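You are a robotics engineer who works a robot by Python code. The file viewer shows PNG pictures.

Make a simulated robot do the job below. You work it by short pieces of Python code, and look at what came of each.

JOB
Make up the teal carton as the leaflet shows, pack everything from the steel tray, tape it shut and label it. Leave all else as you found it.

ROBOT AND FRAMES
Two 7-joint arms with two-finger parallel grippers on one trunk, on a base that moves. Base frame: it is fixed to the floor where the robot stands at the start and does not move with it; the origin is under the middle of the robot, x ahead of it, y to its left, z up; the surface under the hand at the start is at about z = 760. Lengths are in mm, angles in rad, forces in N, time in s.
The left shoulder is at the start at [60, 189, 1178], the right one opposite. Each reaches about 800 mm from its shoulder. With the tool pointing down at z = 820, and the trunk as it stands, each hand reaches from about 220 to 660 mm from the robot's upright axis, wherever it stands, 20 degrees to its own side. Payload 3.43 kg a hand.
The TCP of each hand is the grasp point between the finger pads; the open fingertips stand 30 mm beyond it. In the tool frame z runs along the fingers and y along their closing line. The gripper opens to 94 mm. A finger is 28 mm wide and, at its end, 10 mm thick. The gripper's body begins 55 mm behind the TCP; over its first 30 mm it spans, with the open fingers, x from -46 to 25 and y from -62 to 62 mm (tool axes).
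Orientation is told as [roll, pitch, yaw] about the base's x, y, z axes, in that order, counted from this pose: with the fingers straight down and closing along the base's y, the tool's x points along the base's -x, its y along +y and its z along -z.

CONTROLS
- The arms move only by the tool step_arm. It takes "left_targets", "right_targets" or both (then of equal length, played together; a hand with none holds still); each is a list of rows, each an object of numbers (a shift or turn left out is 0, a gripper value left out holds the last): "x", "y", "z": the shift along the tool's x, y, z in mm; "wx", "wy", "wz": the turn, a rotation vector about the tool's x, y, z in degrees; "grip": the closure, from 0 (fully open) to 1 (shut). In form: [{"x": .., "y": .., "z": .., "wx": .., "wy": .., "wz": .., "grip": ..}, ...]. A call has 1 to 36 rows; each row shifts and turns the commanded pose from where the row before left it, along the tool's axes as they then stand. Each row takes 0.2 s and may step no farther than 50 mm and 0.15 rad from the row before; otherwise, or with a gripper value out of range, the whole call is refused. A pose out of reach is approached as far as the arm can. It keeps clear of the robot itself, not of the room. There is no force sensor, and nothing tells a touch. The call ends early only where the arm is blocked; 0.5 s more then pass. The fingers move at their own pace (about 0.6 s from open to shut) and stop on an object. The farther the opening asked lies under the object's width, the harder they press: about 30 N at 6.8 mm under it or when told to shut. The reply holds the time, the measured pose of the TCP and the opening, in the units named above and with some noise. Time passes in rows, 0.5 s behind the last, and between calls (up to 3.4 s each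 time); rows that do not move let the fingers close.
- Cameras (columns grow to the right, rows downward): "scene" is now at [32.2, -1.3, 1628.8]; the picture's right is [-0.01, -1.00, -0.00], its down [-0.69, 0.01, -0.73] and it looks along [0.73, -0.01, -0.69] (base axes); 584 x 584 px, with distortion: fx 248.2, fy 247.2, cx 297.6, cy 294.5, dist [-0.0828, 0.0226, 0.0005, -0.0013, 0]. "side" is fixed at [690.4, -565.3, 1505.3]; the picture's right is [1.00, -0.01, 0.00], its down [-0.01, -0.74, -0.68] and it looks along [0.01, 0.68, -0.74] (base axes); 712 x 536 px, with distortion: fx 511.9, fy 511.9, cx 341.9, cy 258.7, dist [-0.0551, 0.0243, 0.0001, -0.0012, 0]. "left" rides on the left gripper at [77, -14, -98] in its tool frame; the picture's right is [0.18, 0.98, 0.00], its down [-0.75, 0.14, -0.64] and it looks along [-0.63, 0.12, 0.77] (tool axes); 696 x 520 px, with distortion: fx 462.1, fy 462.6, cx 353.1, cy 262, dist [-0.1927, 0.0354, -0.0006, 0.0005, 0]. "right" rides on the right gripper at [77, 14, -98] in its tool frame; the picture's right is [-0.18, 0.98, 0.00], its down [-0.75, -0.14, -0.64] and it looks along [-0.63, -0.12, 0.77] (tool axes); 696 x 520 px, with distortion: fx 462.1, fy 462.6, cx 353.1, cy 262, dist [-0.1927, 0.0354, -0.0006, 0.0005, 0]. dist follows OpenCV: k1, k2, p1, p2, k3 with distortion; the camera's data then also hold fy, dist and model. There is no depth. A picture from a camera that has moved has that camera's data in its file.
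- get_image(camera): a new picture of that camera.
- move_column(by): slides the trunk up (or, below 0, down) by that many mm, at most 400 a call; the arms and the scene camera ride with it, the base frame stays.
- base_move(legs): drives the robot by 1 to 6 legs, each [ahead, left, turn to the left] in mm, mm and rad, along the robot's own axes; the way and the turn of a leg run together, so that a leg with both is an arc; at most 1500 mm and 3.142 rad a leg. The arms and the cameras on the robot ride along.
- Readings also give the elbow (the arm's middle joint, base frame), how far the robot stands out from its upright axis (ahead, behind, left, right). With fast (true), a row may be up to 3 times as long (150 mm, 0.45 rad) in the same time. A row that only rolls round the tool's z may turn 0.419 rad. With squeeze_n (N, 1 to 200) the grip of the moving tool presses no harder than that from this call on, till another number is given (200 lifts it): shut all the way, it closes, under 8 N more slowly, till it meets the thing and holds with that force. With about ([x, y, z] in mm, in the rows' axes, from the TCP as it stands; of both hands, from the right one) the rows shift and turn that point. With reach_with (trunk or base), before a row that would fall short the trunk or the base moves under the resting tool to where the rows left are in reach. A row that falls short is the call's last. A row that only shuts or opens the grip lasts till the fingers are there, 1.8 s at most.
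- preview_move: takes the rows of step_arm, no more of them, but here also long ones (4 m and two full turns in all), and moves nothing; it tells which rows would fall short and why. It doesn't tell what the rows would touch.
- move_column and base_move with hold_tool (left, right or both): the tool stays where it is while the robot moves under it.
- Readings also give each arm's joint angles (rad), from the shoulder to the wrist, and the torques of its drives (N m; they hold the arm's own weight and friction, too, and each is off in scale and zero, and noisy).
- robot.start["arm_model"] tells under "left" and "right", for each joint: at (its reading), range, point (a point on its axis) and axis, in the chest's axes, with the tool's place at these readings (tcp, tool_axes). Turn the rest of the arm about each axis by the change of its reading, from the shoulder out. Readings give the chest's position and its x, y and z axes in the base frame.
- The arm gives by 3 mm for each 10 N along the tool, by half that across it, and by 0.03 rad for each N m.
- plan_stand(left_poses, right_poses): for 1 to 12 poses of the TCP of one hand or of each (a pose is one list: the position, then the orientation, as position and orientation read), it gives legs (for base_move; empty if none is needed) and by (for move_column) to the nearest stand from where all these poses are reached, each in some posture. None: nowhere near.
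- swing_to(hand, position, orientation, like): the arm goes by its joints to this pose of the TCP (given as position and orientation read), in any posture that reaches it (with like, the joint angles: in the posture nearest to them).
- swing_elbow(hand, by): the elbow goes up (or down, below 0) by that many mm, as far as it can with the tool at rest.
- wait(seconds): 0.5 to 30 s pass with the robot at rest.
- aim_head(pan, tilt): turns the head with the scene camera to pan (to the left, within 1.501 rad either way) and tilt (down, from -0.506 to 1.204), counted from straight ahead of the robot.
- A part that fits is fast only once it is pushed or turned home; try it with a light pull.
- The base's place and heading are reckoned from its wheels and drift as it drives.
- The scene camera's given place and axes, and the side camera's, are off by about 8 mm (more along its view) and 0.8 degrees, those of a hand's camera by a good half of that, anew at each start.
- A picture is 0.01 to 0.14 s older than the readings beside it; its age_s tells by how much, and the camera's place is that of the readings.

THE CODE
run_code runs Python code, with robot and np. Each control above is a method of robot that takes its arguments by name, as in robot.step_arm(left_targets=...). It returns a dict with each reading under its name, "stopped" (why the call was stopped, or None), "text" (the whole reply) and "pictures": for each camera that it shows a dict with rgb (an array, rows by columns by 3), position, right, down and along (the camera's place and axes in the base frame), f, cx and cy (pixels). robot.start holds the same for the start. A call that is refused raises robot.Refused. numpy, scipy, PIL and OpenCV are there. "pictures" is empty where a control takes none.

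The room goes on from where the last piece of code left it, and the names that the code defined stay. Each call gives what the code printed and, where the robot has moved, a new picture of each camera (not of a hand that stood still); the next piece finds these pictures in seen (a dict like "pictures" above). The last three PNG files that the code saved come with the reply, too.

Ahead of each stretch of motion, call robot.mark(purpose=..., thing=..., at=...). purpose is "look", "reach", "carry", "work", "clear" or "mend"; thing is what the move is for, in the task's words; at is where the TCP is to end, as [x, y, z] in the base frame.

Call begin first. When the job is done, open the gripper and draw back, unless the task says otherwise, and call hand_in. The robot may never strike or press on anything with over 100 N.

Request:
begin()

```text
The code runs in /workdir/runs/start0.
t: 0.0
left_position: [334.2, 105.1, 922.9]
left_orientation: [-0.001, 0.001, 0.0]
left_grip_width: 94.1
left_joint angles: [-0.3, 0.293, 0.709, 1.939, 0.0, 0.201, 0.3]
left_joint torques: [-0.51, -9.19, -6.66, -1.88, -0.07, 0.19, 0.0]
left_elbow: [250.5, 129.0, 1383.9]
right_position: [330.5, -118.2, 999.9]
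right_orientation: [-0.001, 0.002, 0.001]
right_grip_width: 94.0
right_joint angles: [-0.258, 0.178, 0.428, 2.162, 0.0, 0.374, 0.258]
right_joint torques: [0.07, -7.9, -7.91, -2.9, 0.06, -0.16, -0.02]
right_elbow: [201.6, -152.7, 1444.4]
trunk travel left (down, up): [-750.0, 240.0]
robot x, y, heading: [0.6, -0.7, 0.002]
stands out: [382.0, 230.0, 271.0, 269.0]
chest position: [2.2, -1.2, 1177.8]
chest axes: [[1.0, 0.0, -0.0012], [0.0, 1.0, 0.0001], [0.0012, -0.0001, 1.0]]
head pan, tilt: [-0.012, 0.756]
at 0 s; pictures: scene, right, left, side
```

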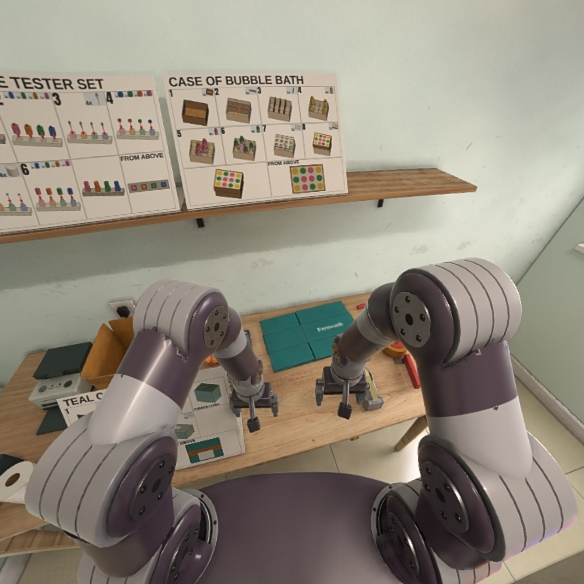

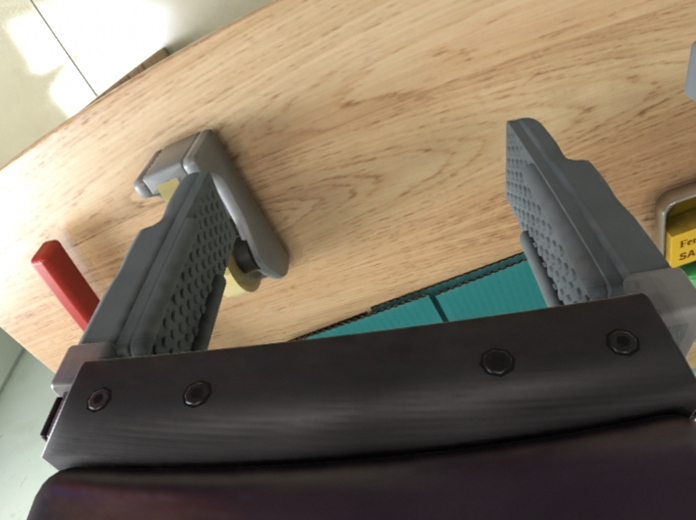

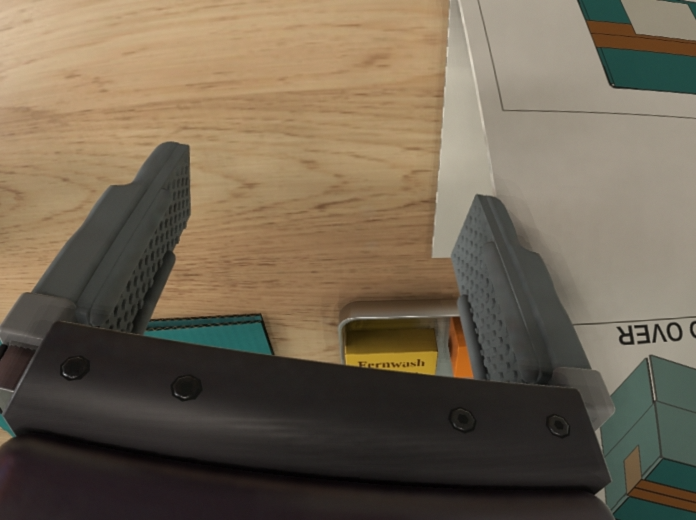

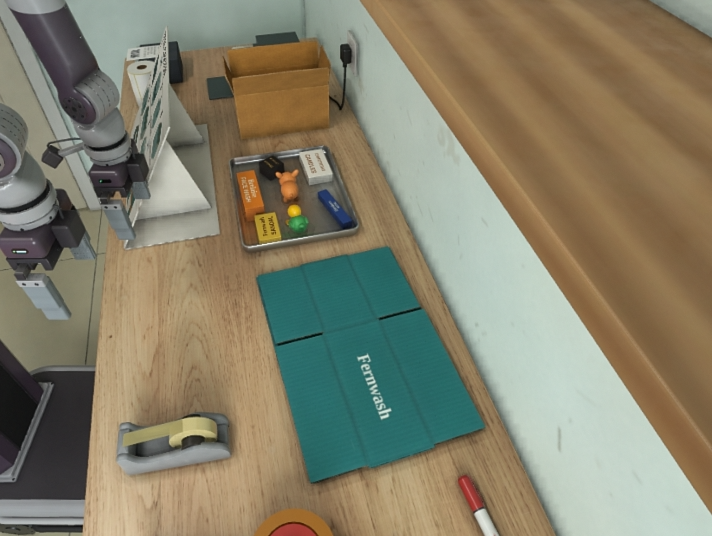

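```python
import numpy as np, cv2, json
from PIL import Image
st=robot.start
print(st.keys())
for k,v in st['pictures'].items():
    print(k,{a:(b if a!='rgb' else b.shape) for a,b in v.items()})
print(st['arm_model'])
print([m for m in dir(robot) if not m.startswith('_')])
def save(name,rgb,crop=None,s=1):
    im=Image.fromarray(np.asarray(rgb).astype(np.uint8))
    if crop: im=im.crop(crop)
    if s!=1: im=im.resize((int(im.width*s),int(im.height*s)),Image.LANCZOS)
    im.save(name)
save('a.png',st['pictures']['scene']['rgb'],(0,270,440,560),3)
save('b.png',st['pictures']['side']['rgb'],(90,0,390,270),4)
save('c.png',st['pictures']['side']['rgb'],(80,230,530,536),3)
```

```text
dict_keys(['stopped', 'text', 't', 'left_position', 'left_orientation', 'left_grip_width', 'left_joint angles', 'left_joint torques', 'left_elbow', 'right_position', 'right_orientation', 'right_grip_width', 'right_joint angles', 'right_joint torques', 'right_elbow', 'trunk travel left (down, up)', 'robot x, y, heading', 'stands out', 'chest position', 'chest axes', 'head pan, tilt', 'pictures', 'arm_model'])
scene {'position': array([ 3.2200e+01, -1.3000e+00,  1.6288e+03]), 'right': array([-1.230e-02, -9.999e-01, -1.000e-04]), 'down': array([-0.6863,  0.0085, -0.7272]), 'along': array([ 0.7272, -0.0089, -0.6864]), 'f': 248.2, 'cx': 297.6, 'cy': 294.5, 'fy': 247.2, 'dist': array([-0.0828,  0.0226,  0.0005, -0.0013,  0.    ]), 'model': 'radial', 'age_s': 0.097, 'rgb': (584, 584, 3)}
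right {'position': array([ 253.1, -103.1, 1098. ]), 'right': array([1.836e-01, 9.830e-01, 8.000e-04]), 'down': array([ 0.7551, -0.1416,  0.6401]), 'along': array([ 0.6293, -0.117 , -0.7683]), 'f': 462.1, 'cx': 353.1, 'cy': 262.0, 'fy': 462.6, 'dist': array([-0.1927,  0.0354, -0.0006,  0.0005,  0.    ]), 'model': 'radial', 'age_s': 0.094, 'rgb': (520, 696, 3)}
left {'position': array([ 258. ,   88.8, 1020. ]), 'right': array([-0.1843,  0.9829, -0.    ]), 'down': array([0.7535, 0.1413, 0.6421]), 'along': array([ 0.6311,  0.1183, -0.7667]), 'f': 462.1, 'cx': 353.1, 'cy': 262.0, 'fy': 462.6, 'dist': array([-0.1927,  0.0354, -0.0006,  0.0005,  0.    ]), 'model': 'radial', 'age_s': 0.097, 'rgb': (520, 696, 3)}
side {'position': array([ 690.4, -565.3, 1505.3]), 'right': array([ 1.    , -0.0091,  0.    ]), 'down': array([-0.0067, -0.736 , -0.677 ]), 'along': array([ 0.0062,  0.677 , -0.736 ]), 'f': 511.9, 'cx': 341.9, 'cy': 258.7, 'fy': 511.9, 'dist': array([-0.0551,  0.0243,  0.0001, -0.0012,  0.    ]), 'model': 'radial', 'age_s': 0.093, 'rgb': (536, 712, 3)}
{'left': {'at': [-0.30002, 0.29339, 0.7086, 1.93906, 0.00017, 0.20071, 0.29985], 'range': [[-2.25147, 2.25147], [-0.31416, 2.70526], [-0.45379, 1.65806], [0.03491, 2.56563], [-2.86234, 2.86234], [-2.00713, 0.95993], [-3.00197, 3.00197]], 'point': [[58.7, 188.9, -99.5], [58.6, 188.9, 0.5], [102.3, 175.4, 152.5], [247.8, 130.3, 209.0], [296.9, 115.2, 131.1], [332.1, 104.3, -49.1], [332.2, 104.3, -119.1]], 'axis': [[-0.0012, 0.0001, 1.0], [0.2955, 0.9553, 0.0003], [0.2955, 0.9553, 0.0003], [0.2955, 0.9553, 0.0003], [-0.1915, 0.059, 0.9797], [0.2954, 0.9554, 0.0003], [-0.0011, 0.0001, 1.0]], 'slides': [False, False, False, False, False, False, False], 'tcp': [332.3, 104.3, -254.1], 'tool_axes': [[-1.0, 0.0, -0.0011], [0.0, 1.0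, -0.0001], [0.0011, -0.0001, -1.0]]}, 'right': {'at': [-0.25866, 0.17802, 0.42778, 2.16246, 0.0, 0.37333, 0.25883], 'range': [[-2.25147, 2.25147], [-0.31416, 2.70526], [-0.45379, 1.65806], [0.03491, 2.56563], [-2.86234, 2.86234], [-2.00713, 0.95993], [-3.00197, 3.00197]], 'point': [[58.7, -188.8, -99.5], [58.6, -188.8, 0.5], [85.6, -181.5, 156.8], [200.4, -151.1, 267.6], [262.3, -134.8, 199.8], [327.3, -117.6, 28.6], [327.4, -117.6, -41.4]], 'axis': [[0.0012, -0.0001, -1.0], [-0.2558, 0.9667, -0.0004], [-0.2558, 0.9667, -0.0004], [-0.2558, 0.9667, -0.0004], [0.3536, 0.0932, -0.9307], [-0.2559, 0.9667, -0.0004], [0.0012, -0.0001, -1.0]], 'slides': [False, False, False, False, False, False, False], 'tcp': [327.5, -117.7, -176.4], 'tool_axes': [[-1.0, 0.0, -0.0012], [0.0, 1.0, -0.0001], [0.0012, -0.0001, -1.0]]}}
['Refused', 'start']
at 0 s; pictures: a.png, b.png, c.png
```

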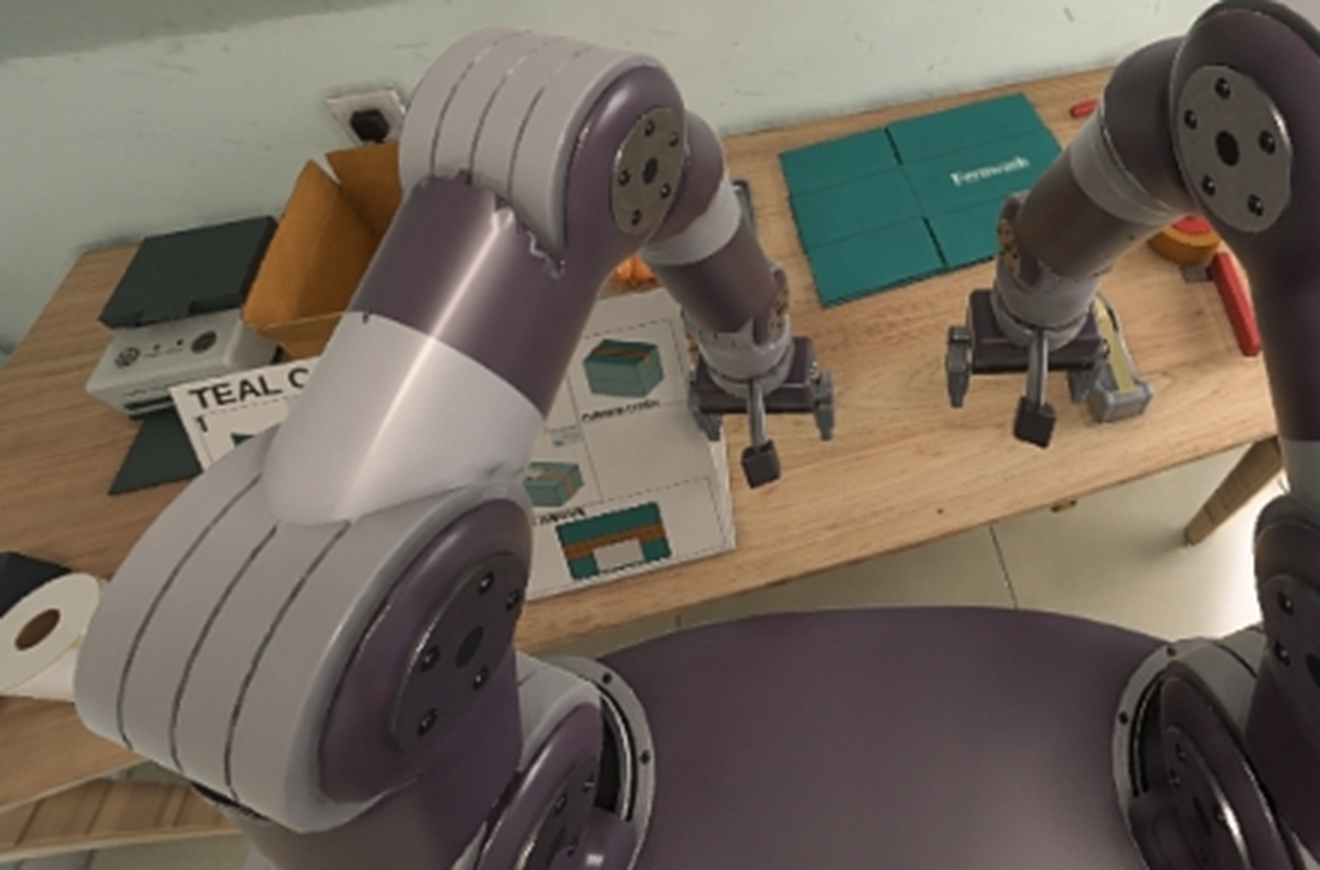

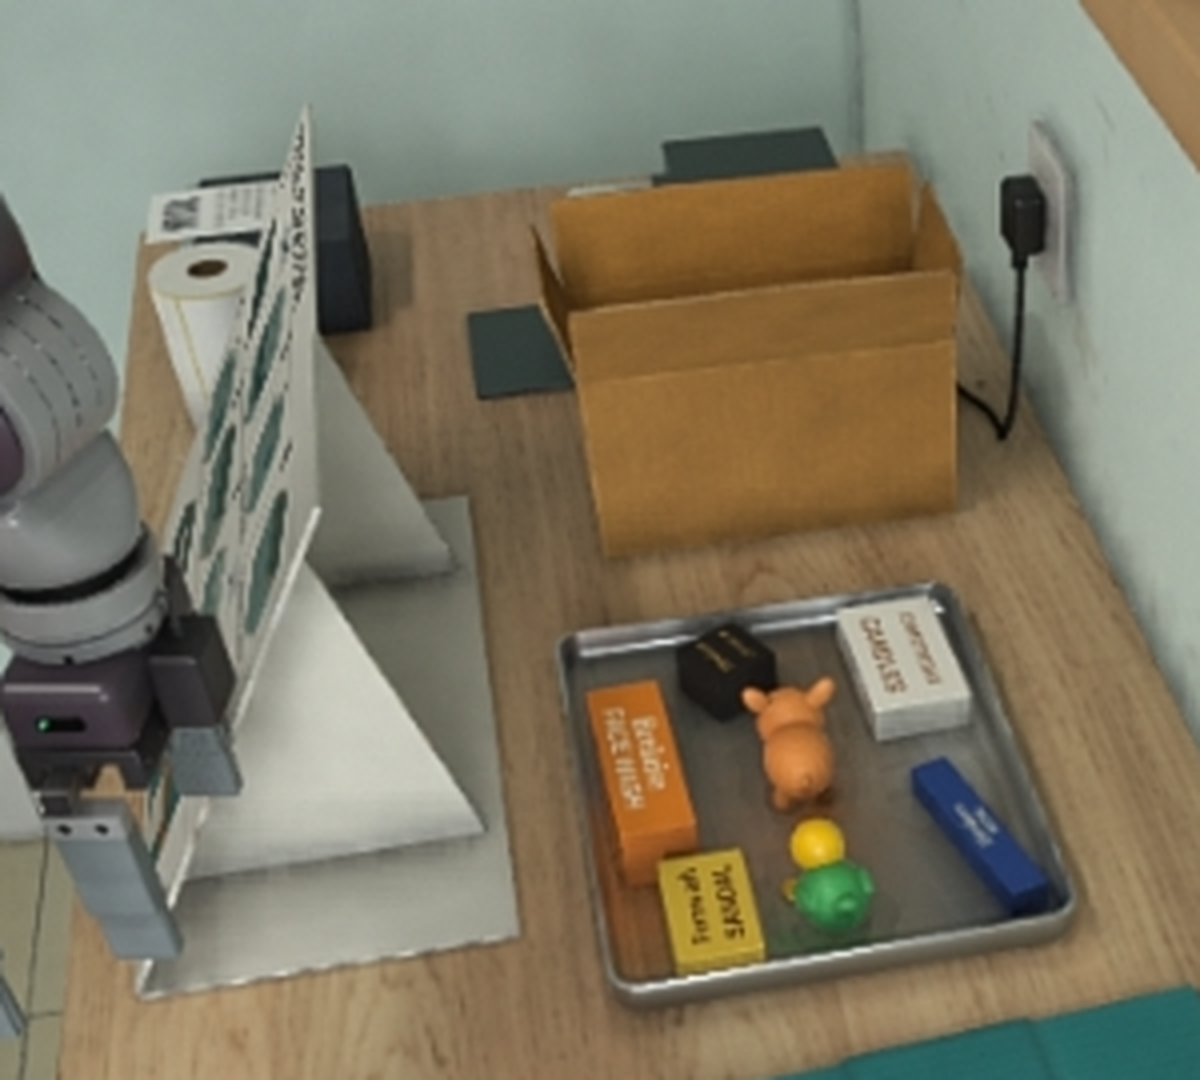

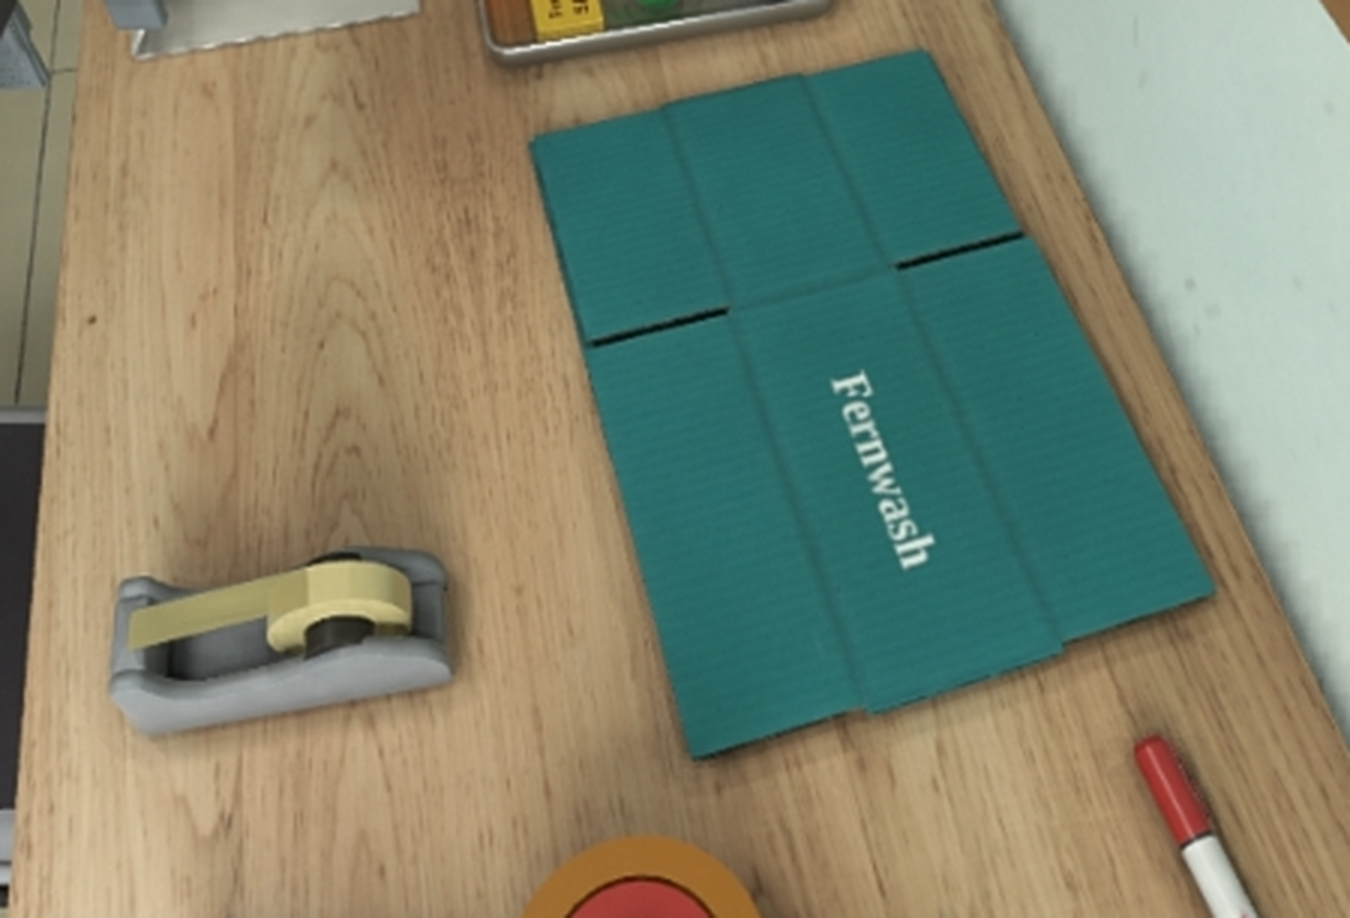

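```python
from scipy.spatial.transform import Rotation as Rot
def Kof(p): return np.array([[p['f'],0,p['cx']],[0,p['fy'],p['cy']],[0,0,1.]])
def Rof(p): return np.array([p['right'],p['down'],p['along']])
def ray(p,uv):
    n=cv2.undistortPointsIter(np.array([[uv]],float),Kof(p),np.array(p['dist'],float),None,None,(cv2.TERM_CRITERIA_COUNT|cv2.TERM_CRITERIA_EPS,100,1e-9))[0,0]
    d=Rof(p).T@np.array([n[0],n[1],1.]); return np.array(p['position'],float),d/np.linalg.norm(d)
def onz(p,uv,z):
    o,d=ray(p,uv); return o+d*(z-o[2])/d[2]
def onplane(p,uv,p0,n):
    o,d=ray(p,uv); n=np.array(n,float); return o+d*((np.array(p0)-o)@n)/(d@n)
def proj(p,P):
    P=np.atleast_2d(np.array(P,float)); c=(P-p['position'])@Rof(p).T
    uv,_=cv2.projectPoints(c,np.zeros(3),np.zeros(3),Kof(p),np.array(p['dist'],float)); return uv[:,0]
def tri(*obs):
    A=np.zeros((3,3));b=np.zeros(3);rs=[]
    for p,uv in obs:
        o,d=ray(p,uv);M=np.eye(3)-np.outer(d,d);A+=M;b+=M@o;rs.append((o,M))
    X=np.linalg.solve(A,b); return X,[round(float(np.linalg.norm(M@(X-o))),1) for o,M in rs]
np.set_printoptions(precision=1,suppress=True)
S0=st['pictures']
sd=S0['side'];sc=S0['scene']
pairs={'near-left':((257.5,277),(274,372)),'far-left':((389.5,246.5),(260,321.5)),'far-right':((484.5,428),(341,301)),'slot near end':((277,344.5),(315,359.5)),'slot near in':((322.5,333.5),(308,342.5)),'slot far in':((379,319),(300,324.5)),'slot far end':((421,308.5),(295.5,312.5))}
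for k,(a,b) in pairs.items():
    print(k,tri((sd,a),(sc,b)),onz(sd,a,765),onz(sc,b,765))
for k,a in {'near right':(311,483),'crease nr':(368,467),'crease fr':(434,447),'crease nl':(301,265),'crease fl':(347.5,255),'leaf base nr':(124,250),'leaf base fr':(219,234),'leaf base fl':(207,124),'tray nr':(243,250),'tray fr':(359,232),'tray nl':(230,160),'tray fl':(326,146),'table front':(84,536),'table front2':(106,240),'table back':(530,478),'table back2':(350,110),'disp':(120,470),'disp2':(231,455),'brown':(241,139),'brown2':(329,128),'pen':(464,478)}.items(): print(k,onz(sd,a,762))
print('leaf top right',tri((sd,(169.5,127)),(sc,(222,366))))
print('leaf top left',tri((sd,(167,26)),(sc,(57,399))))
```

```text
near-left (array([529.4,  87. , 742.1]), [2.4, 2.4]) [535.5  69.8 765. ] [514.4  83.1 765. ]
far-left (array([793.8, 167.5, 741. ]), [3.3, 3.3]) [792.7 148.1 765. ] [769.6 160.9 765. ]
far-right (array([ 913.7, -230. ,  750.2]), [1.1, 1.1]) [ 910.2 -235.6  765. ] [ 897.7 -226.7  765. ]
slot near end (array([579.9, -76.1, 750.6]), [3.7, 3.7]) [584.2 -82.2 765. ] [567.7 -77.3 765. ]
slot near in (array([660.4, -52.9, 752.9]), [0.9, 0.9]) [661.4 -60.3 765. ] [650.8 -52.8 765. ]
slot far in (array([762.1, -20.8, 751. ]), [0.6, 0.6]) [761.2 -30.3 765. ] [749.9 -20.9 765. ]
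slot far end (array([839.6,   0.4, 750.6]), [2.6, 2.6]) [838.5  -7.9 765. ] [823.5  -1.1 765. ]
near right [ 649.1 -312.7  762. ]
crease nr [ 730.8 -290.8  762. ]
crease fr [ 830.  -262.5  762. ]
crease nl [616.7 102.4 762. ]
crease fl [707.9 128.3 762. ]
leaf base nr [256.7 146.3 762. ]
leaf base fr [442.9 190.2 762. ]
leaf base fl [347.  602.3 762. ]
tray nr [498.4 144.  762. ]
tray fr [732.8 193.3 762. ]
tray nl [430.  444.1 762. ]
tray fl [660.7 498.9 762. ]
table front [ 347.8 -382.   762. ]
table front2 [210.9 175.3 762. ]
table back [ 962.4 -310.7  762. ]
table back2 [723.7 665.6 762. ]
disp [ 372.2 -294.   762. ]
disp2 [ 530.4 -271.8  762. ]
brown [445.5 531.9 762. ]
brown2 [667.5 578.8 762. ]
pen [ 867.4 -308.7  762. ]
leaf top right (array([ 397. ,  206.5, 1009.2]), [0.3, 0.3])
leaf top left (array([ 295.2,  628.9, 1008.8]), [0.5, 0.5])
at 0 s; pictures: none, as the robot has not moved
```

```python
def plane_of(p,a,b):
    o,d1=ray(p,a);_,d2=ray(p,b);n=np.cross(d1,d2);return o,n/np.linalg.norm(n)
o,n=plane_of(sd,(362,0),(712,438))
for uv in [(5,241),(240,214),(477,190)]: print('shelf',onplane(sc,uv,o,n))
R0=np.array([[-1,0,0],[0,1,0],[0,0,-1.]])
def ori2R(o): return Rot.from_euler('xyz',o).as_matrix()@R0
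def R2ori(R): return Rot.from_matrix(R@R0.T).as_euler('xyz')
def Rz(a): return Rot.from_rotvec([0,0,a]).as_matrix()
def Rax(ax,a): 
    ax=np.array(ax,float); return Rot.from_rotvec(ax/np.linalg.norm(ax)*a).as_matrix()
D=np.pi/180
class G: pass
g=G(); g.r=st; g.cmd={}
def meas(h): return np.array(g.r[h+'_position'],float),ori2R(g.r[h+'_orientation'])
for h in('left','right'): g.cmd[h]=meas(h)
def fk(h,q,r=None):
    r=r or g.r
    m=st['arm_model'][h]; R=np.eye(3);t=np.zeros(3);pts=[]
    for i in range(7):
        p=np.array(m['point'][i]);Ri=Rax(m['axis'][i],q[i]-m['at'][i])
        pts.append(R@p+t)
        t=R@(p-Ri@p)+t;R=R@Ri
    tcp=R@np.array(m['tcp'])+t;A=R@np.array(m['tool_axes']).T
    C=np.array(r['chest axes']).T;c=np.array(r['chest position'])
    return C@tcp+c,C@A,[C@p+c for p in pts]
print(fk('left',st['left_joint angles']))
def rows_from(p0,R0_,poses):
    rows=[];p=p0;R=R0_
    for q in poses:
        d=R.T@(q[0]-p);w=Rot.from_matrix(R.T@q[1]).as_rotvec()/D
        row=dict(x=float(d[0]),y=float(d[1]),z=float(d[2]),wx=float(w[0]),wy=float(w[1]),wz=float(w[2]))
        if len(q)>2 and q[2] is not None: row['grip']=float(q[2])
        rows.append(row);p=q[0];R=q[1]
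    return rows
def Rzy(z,y):
    z=np.array(z,float);z/=np.linalg.norm(z);y=np.array(y,float);y=y-z*(y@z);y/=np.linalg.norm(y);return np.array([np.cross(y,z),y,z]).T
def campose(h,p,R):
    s=1 if h=='right' else -1
    c=dict(S0[h]);pm,Rm=np.array(st[h+'_position']),ori2R(st[h+'_orientation'])
    M=R@Rm.T
    c['position']=p+M@(S0[h]['position']-pm)
    for k in('right','down','along'): c[k]=M@S0[h][k]
    return c
leaf=np.array([[257,146,760],[155,570,760],[295,629,1009],[397,206,1009.]])
for P,o in [((90,420,1120),(0,-0.35,0.05)),((120,420,1140),(0,-0.25,0.0)),((60,450,1120),(0,-0.4,0.0))]:
    c=campose('left',np.array(P,float),ori2R(o));print(c['position'],proj(c,leaf))
    r=robot.preview_move(left_targets=rows_from(*g.cmd['left'],[(np.array([280,150,1080.]),ori2R((0,0,0))),(np.array(P,float),ori2R(o))]));print(r['text'])
```

```text
shelf [ 476.9  617.5 1374.8]
shelf [ 632.9  138.8 1348.4]
shelf [ 852.  -623.3 1339.6]
(array([334.1, 103.2, 923.3]), array([[-1., -0., -0.],
       [-0.,  1.,  0.],
       [ 0.,  0., -1.]]), [array([  60.8,  187.7, 1078.2]), array([  60.8,  187.7, 1178.2]), array([ 104.6,  174.2, 1330.2]), array([ 250.2,  129.1, 1386.5]), array([ 299.2,  114. , 1308.6]), array([ 334.2,  103.1, 1128.3]), array([ 334.2,  103.1, 1058.3])])
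[ -14.   398.4 1185. ] [[ 81.7  -9.1]
 [521.1 -15.3]
 [544.6 301.4]
 [ 72.6 276. ]]
left hand would fall short: row 2 (row 2: joint 2, 4 at its end (1 is at the shoulder); short by 260.0 mm and 0.279 rad; another posture of the arm reaches the last pose; with reach_with the robot looks for a place from which the rows are in reach)
[  22.1  403.6 1215.1] [[ 94.4   6.6]
 [521.5 -21.1]
 [572.2 286.7]
 [ 81.7 282.6]]
left hand would fall short: row 2 (row 2: joint 2, 4 at its end (1 is at the shoulder); short by 231.0 mm and 0.175 rad; another posture of the arm reaches the last pose; with reach_with the robot looks for a place from which the rows are in reach)
[ -48.1  433.6 1179.6] [[ 72.5   6.4]
 [492.4 -20.8]
 [515.9 293.7]
 [ 76.2 275.5]]
left hand would fall short: row 2 (row 2: joint 2, 4 at its end (1 is at the shoulder); short by 304.0 mm and 0.332 rad; another posture of the arm reaches the last pose; with reach_with the robot looks for a place from which the rows are in reach)
at 0 s; pictures: scene, side
```

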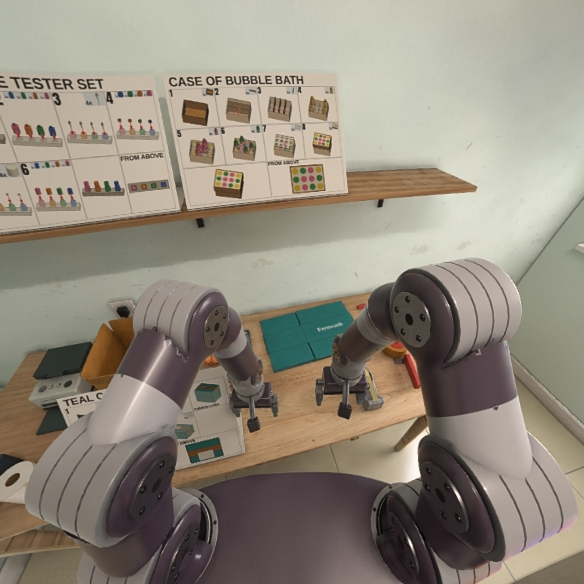

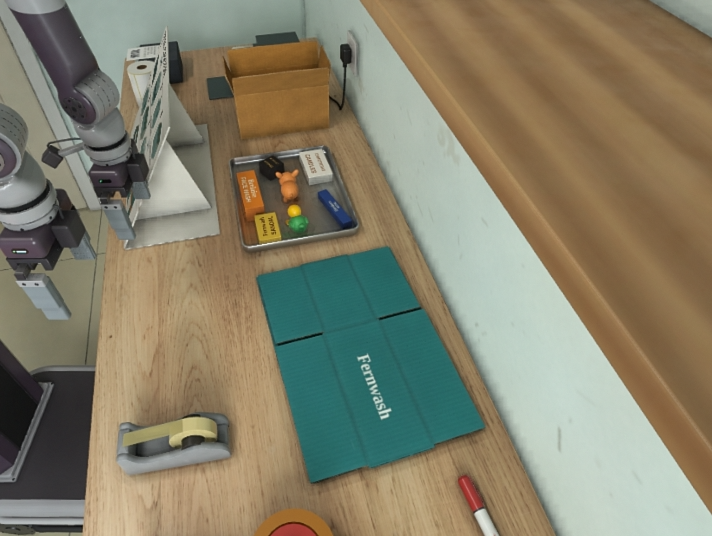

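```python
from scipy.optimize import least_squares
def fkc(h,q):
    m=AM[h]; R=np.eye(3);t=np.zeros(3);pts=[];axs=[]
    for i in range(7):
        p=m['point'][i];a=m['axis'][i];th=q[i]-m['at'][i];K=m['K'][i]
        Ri=np.eye(3)+np.sin(th)*K+(1-np.cos(th))*(K@K)
        pts.append(R@p+t);axs.append(R@a)
        t=R@(p-Ri@p)+t;R=R@Ri
    return R@m['tcp']+t,R@m['tool_axes'].T,np.array(pts),np.array(axs)
AM={}
for h in('left','right'):
    m={k:np.array(v,float) for k,v in st['arm_model'][h].items()}
    m['axis']/=np.linalg.norm(m['axis'],axis=1)[:,None]
    m['K']=[np.array([[0,-a[2],a[1]],[a[2],0,-a[0]],[-a[1],a[0],0]]) for a in m['axis']]
    AM[h]=m
def chest(r=None):
    r=r or g.r; return np.array(r['chest position'],float),np.array(r['chest axes']).T
def ik(h,P,R,q0=None,ch=None,it=80):
    c,C=ch or chest(); Pc=C.T@(np.array(P)-c);Rc=C.T@R
    q=np.array(q0 if q0 is not None else g.r[h+'_joint angles'],float);lo,hi=AM[h]['range'].T
    lo=lo+0.02;hi=hi-0.02
    for k in range(it):
        p,Rm,pts,axs=fkc(h,q)
        e=np.r_[(Pc-p)/300,Rot.from_matrix(Rc@Rm.T).as_rotvec()]
        if np.abs(e).max()<3e-4: break
        J=np.vstack([np.cross(axs,p-pts).T/300,axs.T])
        free=np.ones(7,bool)
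        for _ in range(3):
            Jf=J*free;dq=Jf.T@np.linalg.solve(Jf@Jf.T+2e-3*np.eye(6),e)
            bad=((q<=lo+1e-6)&(dq<0))|((q>=hi-1e-6)&(dq>0))
            if not bad.any():break
            free&=~bad
        dq*=min(1,0.25/np.abs(dq).max());q=np.clip(q+dq,lo,hi)
    p,Rm,pts,axs=fkc(h,q)
    return q,np.linalg.norm(Pc-p),np.linalg.norm(Rot.from_matrix(Rc@Rm.T).as_rotvec()),pts@C.T+c
np.set_printoptions(precision=2,suppress=True)
for P,o in [((150,480,1080),(0,-0.1,0.0)),((120,480,1080),(0,-0.2,-0.1)),((100,520,1060),(0,-0.3,-0.2)),((140,440,1060),(0,-0.3,0.1)),((120,440,1000),(0,-0.5,0.1)),((100,440,1000),(0,-0.55,0.1))]:
    c=campose('left',np.array(P,float),ori2R(o));print(P,o,c['position'],proj(c,leaf).round().tolist())
    print('  ',ik('left',P,ori2R(o))[:3],ik('left',P,ori2R(o),[1.2,0,0.4,2,0,0.3,-1.2])[:3])
```

```text
(150, 480, 1080) (0, -0.1, 0.0) [  64.4   463.6  1168.91] [[12.0, 56.0], [466.0, 7.0], [538.0, 363.0], [-28.0, 357.0]]
   (array([ 1.34,  0.01,  0.41,  2.01,  0.15,  0.69, -1.46]), np.float64(0.0009581688099736086), np.float64(2.9786294562760703e-06)) (array([ 1.34,  0.03,  0.37,  2.04,  0.16,  0.68, -1.46]), np.float64(0.05288132155834244), np.float64(0.00015689024407422814))
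(120, 480, 1080) (0, -0.2, -0.1) [  24.78  473.07 1159.92] [[38.0, 77.0], [473.0, -5.0], [550.0, 351.0], [34.0, 363.0]]
   (array([ 1.51, -0.04,  0.49,  1.98,  0.3 ,  0.74, -1.83]), np.float64(0.0009424007473696023), np.float64(2.9812850590005665e-06)) (array([ 1.51,  0.01,  0.41,  2.03,  0.31,  0.72, -1.84]), np.float64(0.0020794629804634533), np.float64(1.3827206064675018e-05))
(100, 520, 1060) (0, -0.3, -0.2) [  -2.79  524.11 1130.13] [[31.0, 97.0], [441.0, -21.0], [523.0, 355.0], [52.0, 368.0]]
   (array([ 1.63,  0.49, -0.15,  2.18, -2.71, -0.74,  0.97]), np.float64(0.005800880044868545), np.float64(3.071543409242112e-05)) (array([ 1.63,  0.17,  0.45,  1.84,  0.41,  0.8 , -2.13]), np.float64(0.0016163066007213178), np.float64(5.153221928491778e-06))
(140, 440, 1060) (0, -0.3, 0.1) [  40.59  413.55 1130.13] [[17.0, -23.0], [529.0, -18.0], [553.0, 360.0], [-13.0, 314.0]]
   (array([ 1.49,  0.16,  0.07,  2.45, -2.49, -0.5 ,  1.17]), np.float64(0.0032089057505386457), np.float64(1.6149364508160655e-05)) (array([ 1.49, -0.12,  0.53,  2.18,  0.57,  0.57, -1.88]), np.float64(0.003249203725405107), np.float64(2.1378161489370783e-05))
(120, 440, 1000) (0, -0.5, 0.1) [   8.74  412.36 1048.55] [[-26.0, -34.0], [560.0, -22.0], [542.0, 396.0], [-10.0, 333.0]]
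   (array([ 1.73,  0.42,  0.11,  2.48, -1.87, -0.52,  0.28]), np.float64(0.009289457369166206), np.float64(2.479310269041435e-05)) (array([ 1.73, -0.14,  0.95,  1.97,  0.95,  0.63, -2.49]), np.float64(0.007745395585708614), np.float64(0.00017922461514752265))
(100, 440, 1000) (0, -0.55, 0.1) [ -13.53  412.13 1042.82] [[-19.0, -30.0], [552.0, -16.0], [526.0, 385.0], [4.0, 323.0]]
   (array([ 1.84,  0.45,  0.1 ,  2.46, -1.94, -0.59,  0.23]), np.float64(0.0037546557205570107), np.float64(1.2244977565487397e-05)) (array([ 1.84, -0.12,  0.97,  1.93,  0.93,  0.7 , -2.57]), np.float64(0.003614316058914609), np.float64(1.6315904790080476e-05))
at 0 s; pictures: none, as the robot has not moved
```

```python
from scipy.interpolate import PchipInterpolator
from scipy.spatial.transform import Slerp
def V(*a): return np.array(a,float)
def angle(Ra,Rb): return np.linalg.norm(Rot.from_matrix(Ra.T@Rb).as_rotvec())
def W(p=None,R=None,grip=None,n=None): return dict(p=p,R=R,grip=grip,n=n)
def path(h,wps,step=40,ang=0.12,smooth=True,start=None):
    p,R=start or g.cmd[h];ts=[0];Ps=[p];Rs=[R];gr={}
    for w in wps:
        p2=p if w['p'] is None else np.array(w['p'],float);R2=R if w['R'] is None else w['R']
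        n=w['n'] or int(max(1,np.ceil(np.linalg.norm(p2-p)/step),np.ceil(angle(R,R2)/ang)))
        if w['grip'] is not None: gr[ts[-1]+1]=w['grip']
        ts.append(ts[-1]+n);Ps.append(p2);Rs.append(R2);p,R=p2,R2
    T=np.arange(1,ts[-1]+1);Ps=np.array(Ps)
    if smooth and len(ts)>2: PP=PchipInterpolator(ts,Ps)(T)
    else: PP=np.array([np.interp(T,ts,Ps[:,i]) for i in range(3)]).T
    RR=Slerp(ts,Rot.from_matrix(np.array(Rs)))(T).as_matrix()
    return [(PP[i],RR[i],gr.get(int(t))) for i,t in enumerate(T)]
def densify(start,ps):
    # returns per-row subdivision counts
    ns=[];p,R=start
    for q in ps:
        ns.append(int(max(1,np.ceil(np.linalg.norm(q[0]-p)/49.5),np.ceil(angle(R,q[1])/0.149))));p,R=q[0],q[1]
    return ns
def subdiv(start,ps,ns):
    out=[];p,R=start
    for q,n in zip(ps,ns):
        rv=Rot.from_matrix(R.T@q[1]).as_rotvec()
        for k in range(1,n+1):
            out.append((p+(q[0]-p)*k/n,R@Rot.from_rotvec(rv*k/n).as_matrix(),(q[2] if len(q)>2 else None) if k==1 else None))
        p,R=q[0],q[1]
    return out
def prep(left,right):
    L={h:list(x) for h,x in(('left',left),('right',right)) if x}
    N=max(len(x) for x in L.values())
    for h in L: L[h]+=[(L[h][-1][0],L[h][-1][1],None)]*(N-len(L[h]))
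    ns=np.max([densify(g.cmd[h],L[h]) for h in L],axis=0)
    return {h:subdiv(g.cmd[h],L[h],ns) for h in L}
def status():
    r=g.r
    for h in('left','right'):
        p,R=meas(h);print(h,p.round(1),'ori',np.array(r[h+'_orientation']),'w',r[h+'_grip_width'],'| err',(p-g.cmd[h][0]).round(1),round(angle(R,g.cmd[h][1]),3),'q',np.array(r[h+'_joint angles']),'tq',np.array(r[h+'_joint torques']))
    print('t',r['t'],'base',r['robot x, y, heading'],'chest',r['chest position'],'stopped',r['stopped'])
def go(left=None,right=None,quiet=False,**kw):
    L=prep(left,right);N=len(next(iter(L.values())))
    nch=int(np.ceil(N/36));sz=int(np.ceil(N/nch))
    for s in range(0,N,sz):
        args={h+'_targets':rows_from(*g.cmd[h],L[h][s:s+sz]) for h in L}
        r=robot.step_arm(**args,**kw);g.r=r
        if r['stopped']:
            print('STOPPED',r['text'])
            for h in L: g.cmd[h]=meas(h)
            return False
        for h in L: g.cmd[h]=L[h][s:s+sz][-1][:2]
    if not quiet: status()
    return True
def prev(left=None,right=None):
    L=prep(left,right);N=len(next(iter(L.values())))
    k=int(np.ceil(N/36))
    args={h+'_targets':rows_from(*g.cmd[h],(L[h][::-1][::k])[::-1]) for h in L}
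    print(N,'rows:',robot.preview_move(**args)['text'])
def ikpath(h,ps,q0=None,ch=None,every=1,show=True):
    q=q0;out=[]
    for i,x in enumerate(ps):
        q,e,a,pts=ik(h,x[0],x[1],q,ch);out.append((q,e,a,pts))
        if show and (i%every==0 or e>2 or i==len(ps)-1): print(i,x[0].round(),q,round(e,1),round(a,2),'elbow',pts[3].round())
    return out
def mark(purpose,thing,at): robot.mark(purpose=purpose,thing=thing,at=[float(x) for x in at])
lp=path('left',[W(V(335,125,1010)),W(V(338,220,1065)),W(V(275,385,1080),ori2R((0,-0.1,-0.05))),W(V(120,485,1080),ori2R((0,-0.18,-0.08)))])
prev(lp)
mark('look','leaflet',lp[-1][0])
go(lp)
```

```text
16 rows: every row is in reach
left [ 116.3  484.4 1073.8] ori [ 0.   -0.18 -0.08] w 94.1 | err [-3.7 -0.6 -6.2] 0.005 q [ 1.51 -0.03  0.5   1.98  0.28  0.71 -1.81] tq [-0.5  -6.66 -7.45 -4.07  0.03  0.21  0.  ]
right [ 328.9 -117.4 1000.5] ori [-0.  0.  0.] w 94.0 | err [-1.6  0.8  0.6] 0.0 q [-0.26  0.18  0.43  2.16  0.    0.38  0.26] tq [-0.16 -7.82 -7.66 -2.68 -0.03 -0.12 -0.01]
t 3.8 base [0.6, -0.7, 0.002] chest [0.8, 0.9, 1178.1] stopped None
at 4 s; pictures: scene, left, side
```

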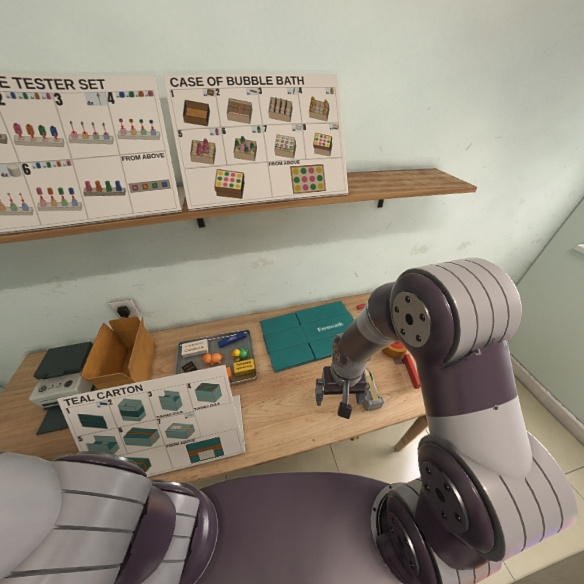

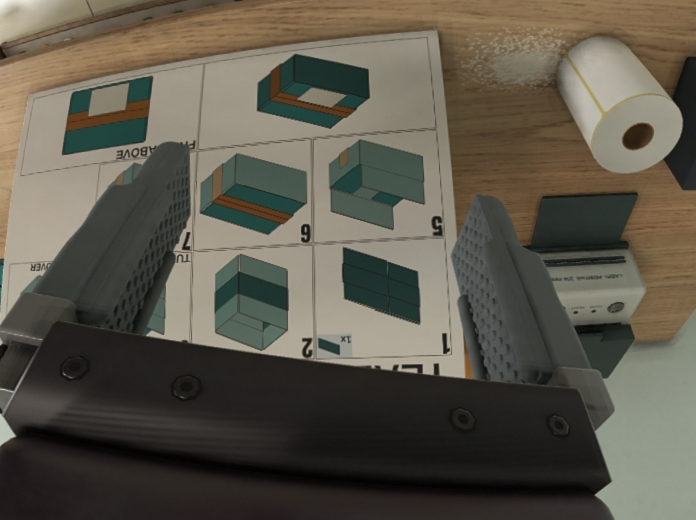

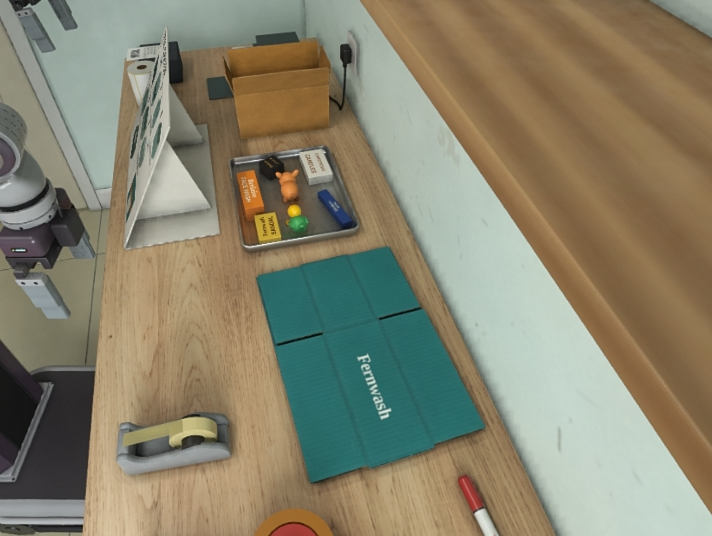

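```python
def rect(p,o,ex,ey,w,h,s=1.0):
    X,Y=np.meshgrid(np.arange(int(w*s))/s,np.arange(int(h*s))/s)
    P=o+X[...,None]*ex+Y[...,None]*ey
    c=(P.reshape(-1,3)-p['position'])@Rof(p).T
    x=c[:,0]/c[:,2];y=c[:,1]/c[:,2];r2=x*x+y*y;k1,k2,p1,p2,k3=p['dist']
    f=1+k1*r2+k2*r2*r2+k3*r2**3
    u=p['f']*(x*f+2*p1*x*y+p2*(r2+2*x*x))+p['cx'];v=p['fy']*(y*f+p1*(r2+2*y*y)+2*p2*x*y)+p['cy']
    bad=(c[:,2]<=0)|(r2>3);u[bad]=-10
    return cv2.remap(p['rgb'],u.reshape(X.shape).astype(np.float32),v.reshape(X.shape).astype(np.float32),cv2.INTER_CUBIC)
def unit(a): a=np.array(a,float); return a/np.linalg.norm(a)
def avg(cam,n=6):
    ps=[robot.get_image(camera=cam)['pictures'][cam] for i in range(n)]
    p=dict(ps[-1]);p['rgb']=np.mean([q['rgb'] for q in ps],axis=0).round().astype(np.uint8)
    for k in('position','right','down','along'): p[k]=np.mean([q[k] for q in ps],axis=0)
    return p
L1=avg('left',4);SC1=avg('scene',4);SD1=avg('side',4)
ex=unit(leaf[3]-leaf[2]);ey=unit(leaf[1]-leaf[2]);ey=unit(ey-ex*(ey@ex))
save('a.png',rect(L1,leaf[2]-ex*20-ey*10,ex,ey,480,330,3))
save('b.png',rect(SC1,leaf[2]-ex*20-ey*10,ex,ey,480,330,3))
save('c.png',L1['rgb'][::-1,::-1],(0,120,300,520),3)
```

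```text
at 4 s; pictures: a.png, b.png, c.png
```

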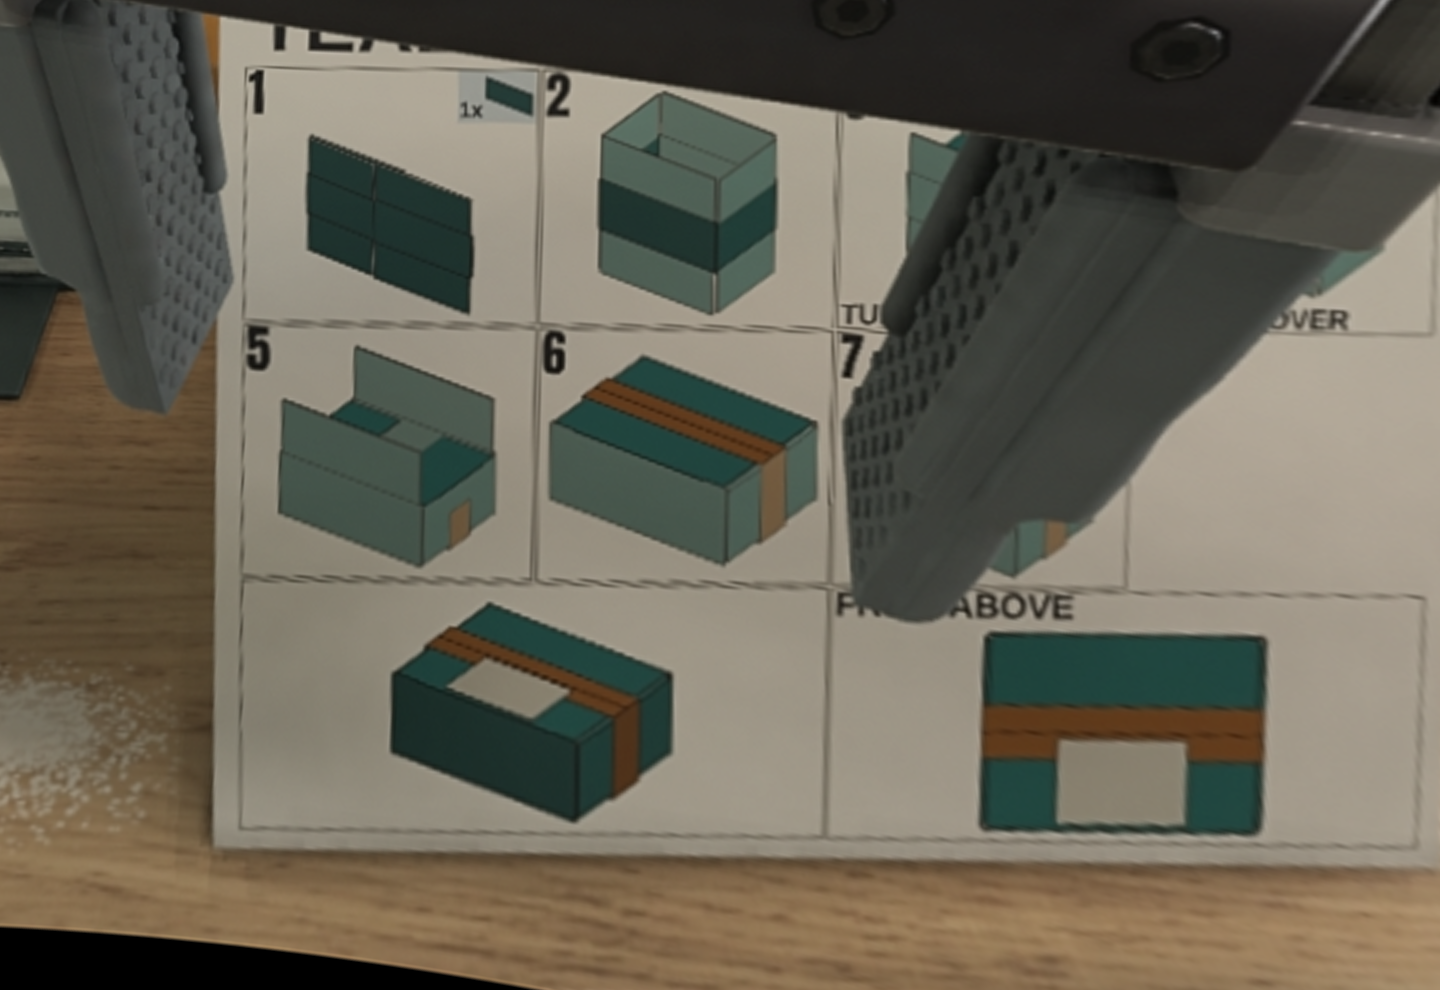

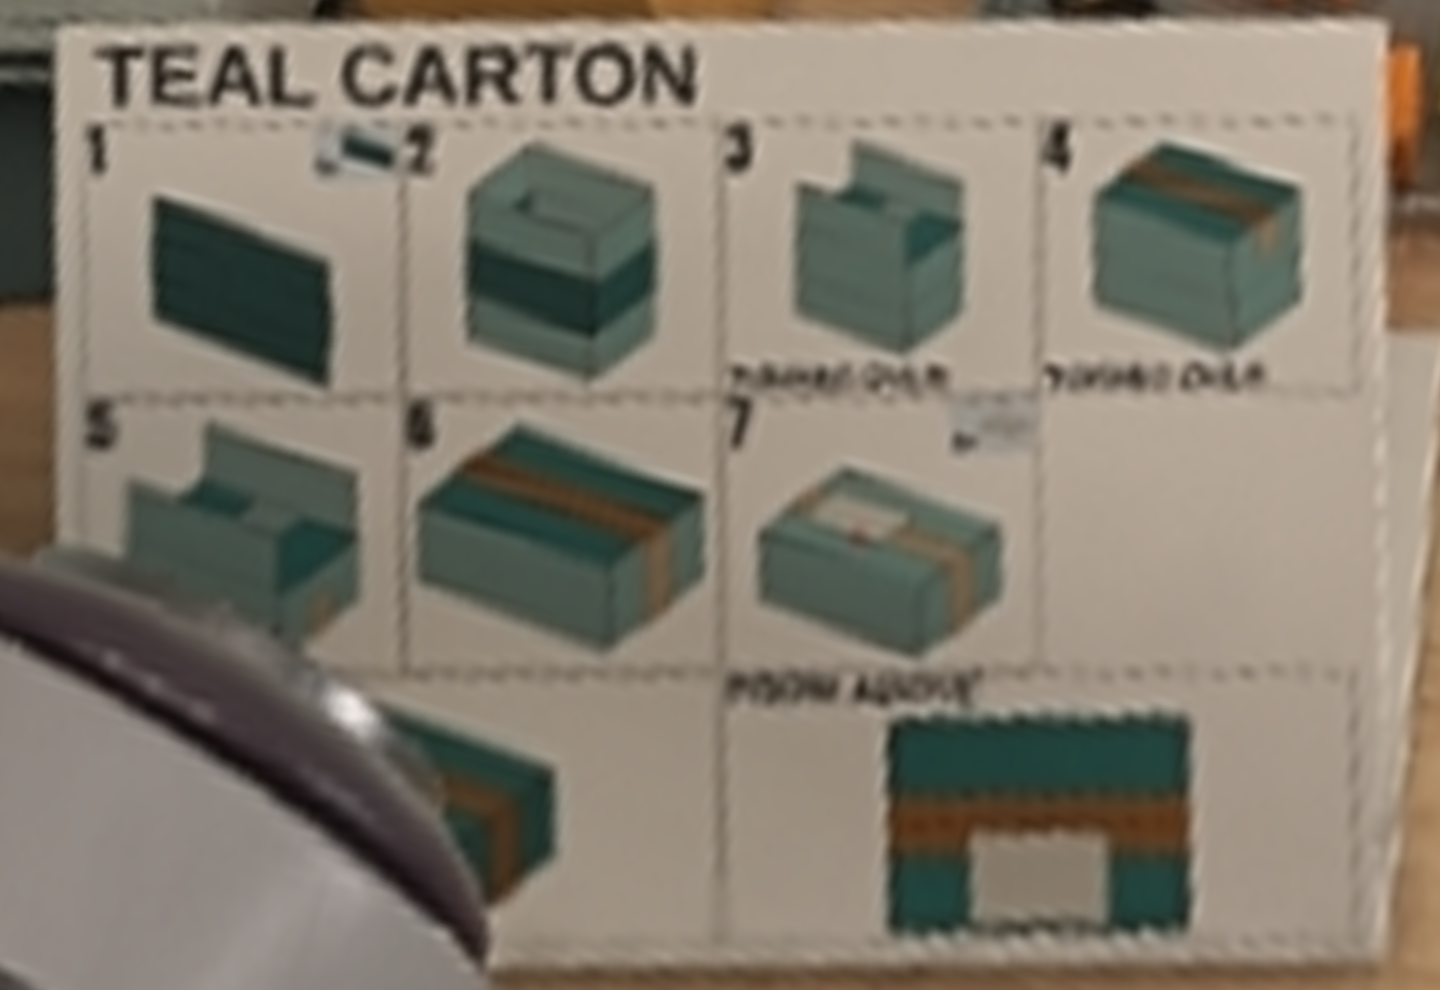

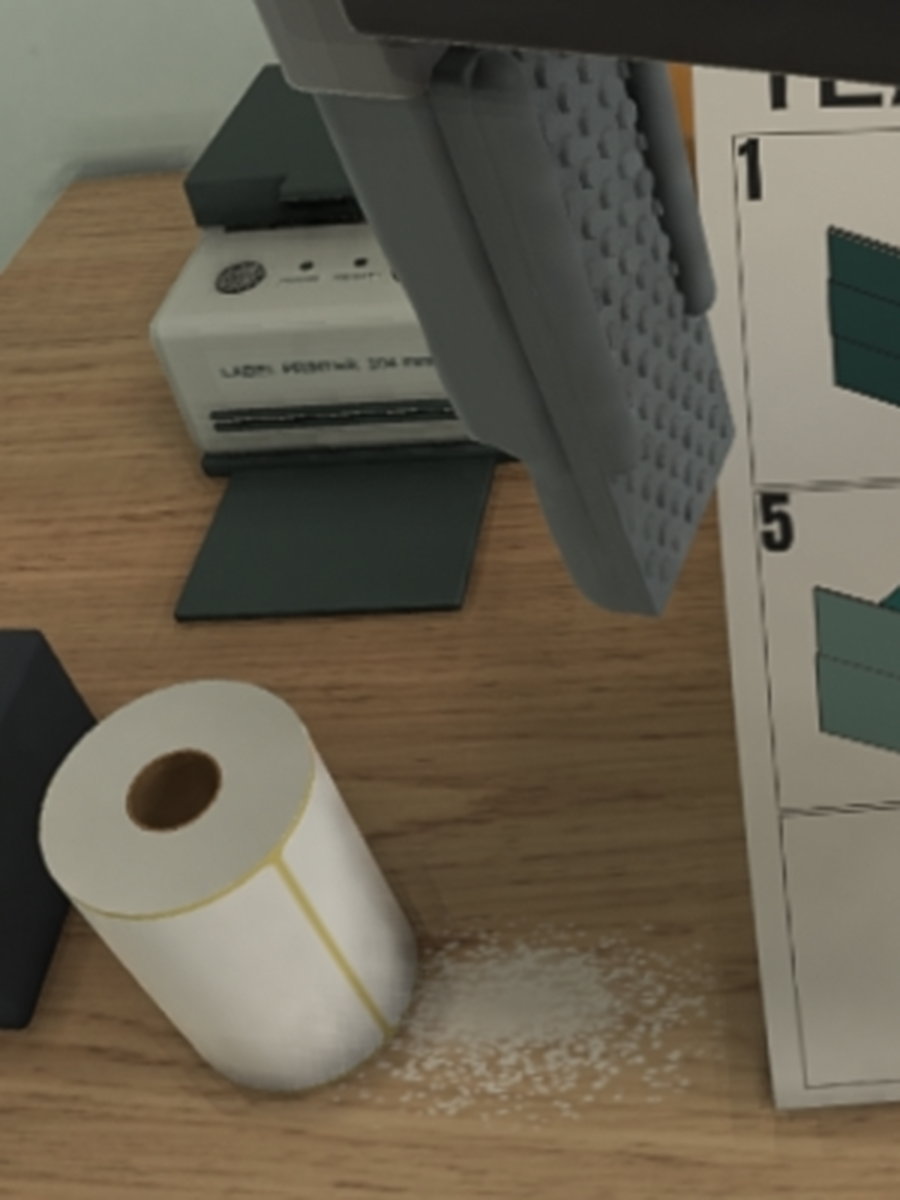

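```python
save('a.png',SC1['rgb'],(240,280,450,440),6)
save('b.png',SD1['rgb'],(110,20,230,120),10)
save('c.png',S0['right']['rgb'],(0,100,696,400),2)
print(onz(SC1,(397,350),790),onz(SC1,(417,386),775),onz(SC1,(407,355),775),onz(SD1,(293,535),810))
```

```text
[ 588.26 -409.3   790.  ] [ 438.8  -445.76  775.  ] [ 573.03 -450.98  775.  ] [ 631.34 -392.62  810.  ]
at 4 s; pictures: a.png, b.png, c.png
```

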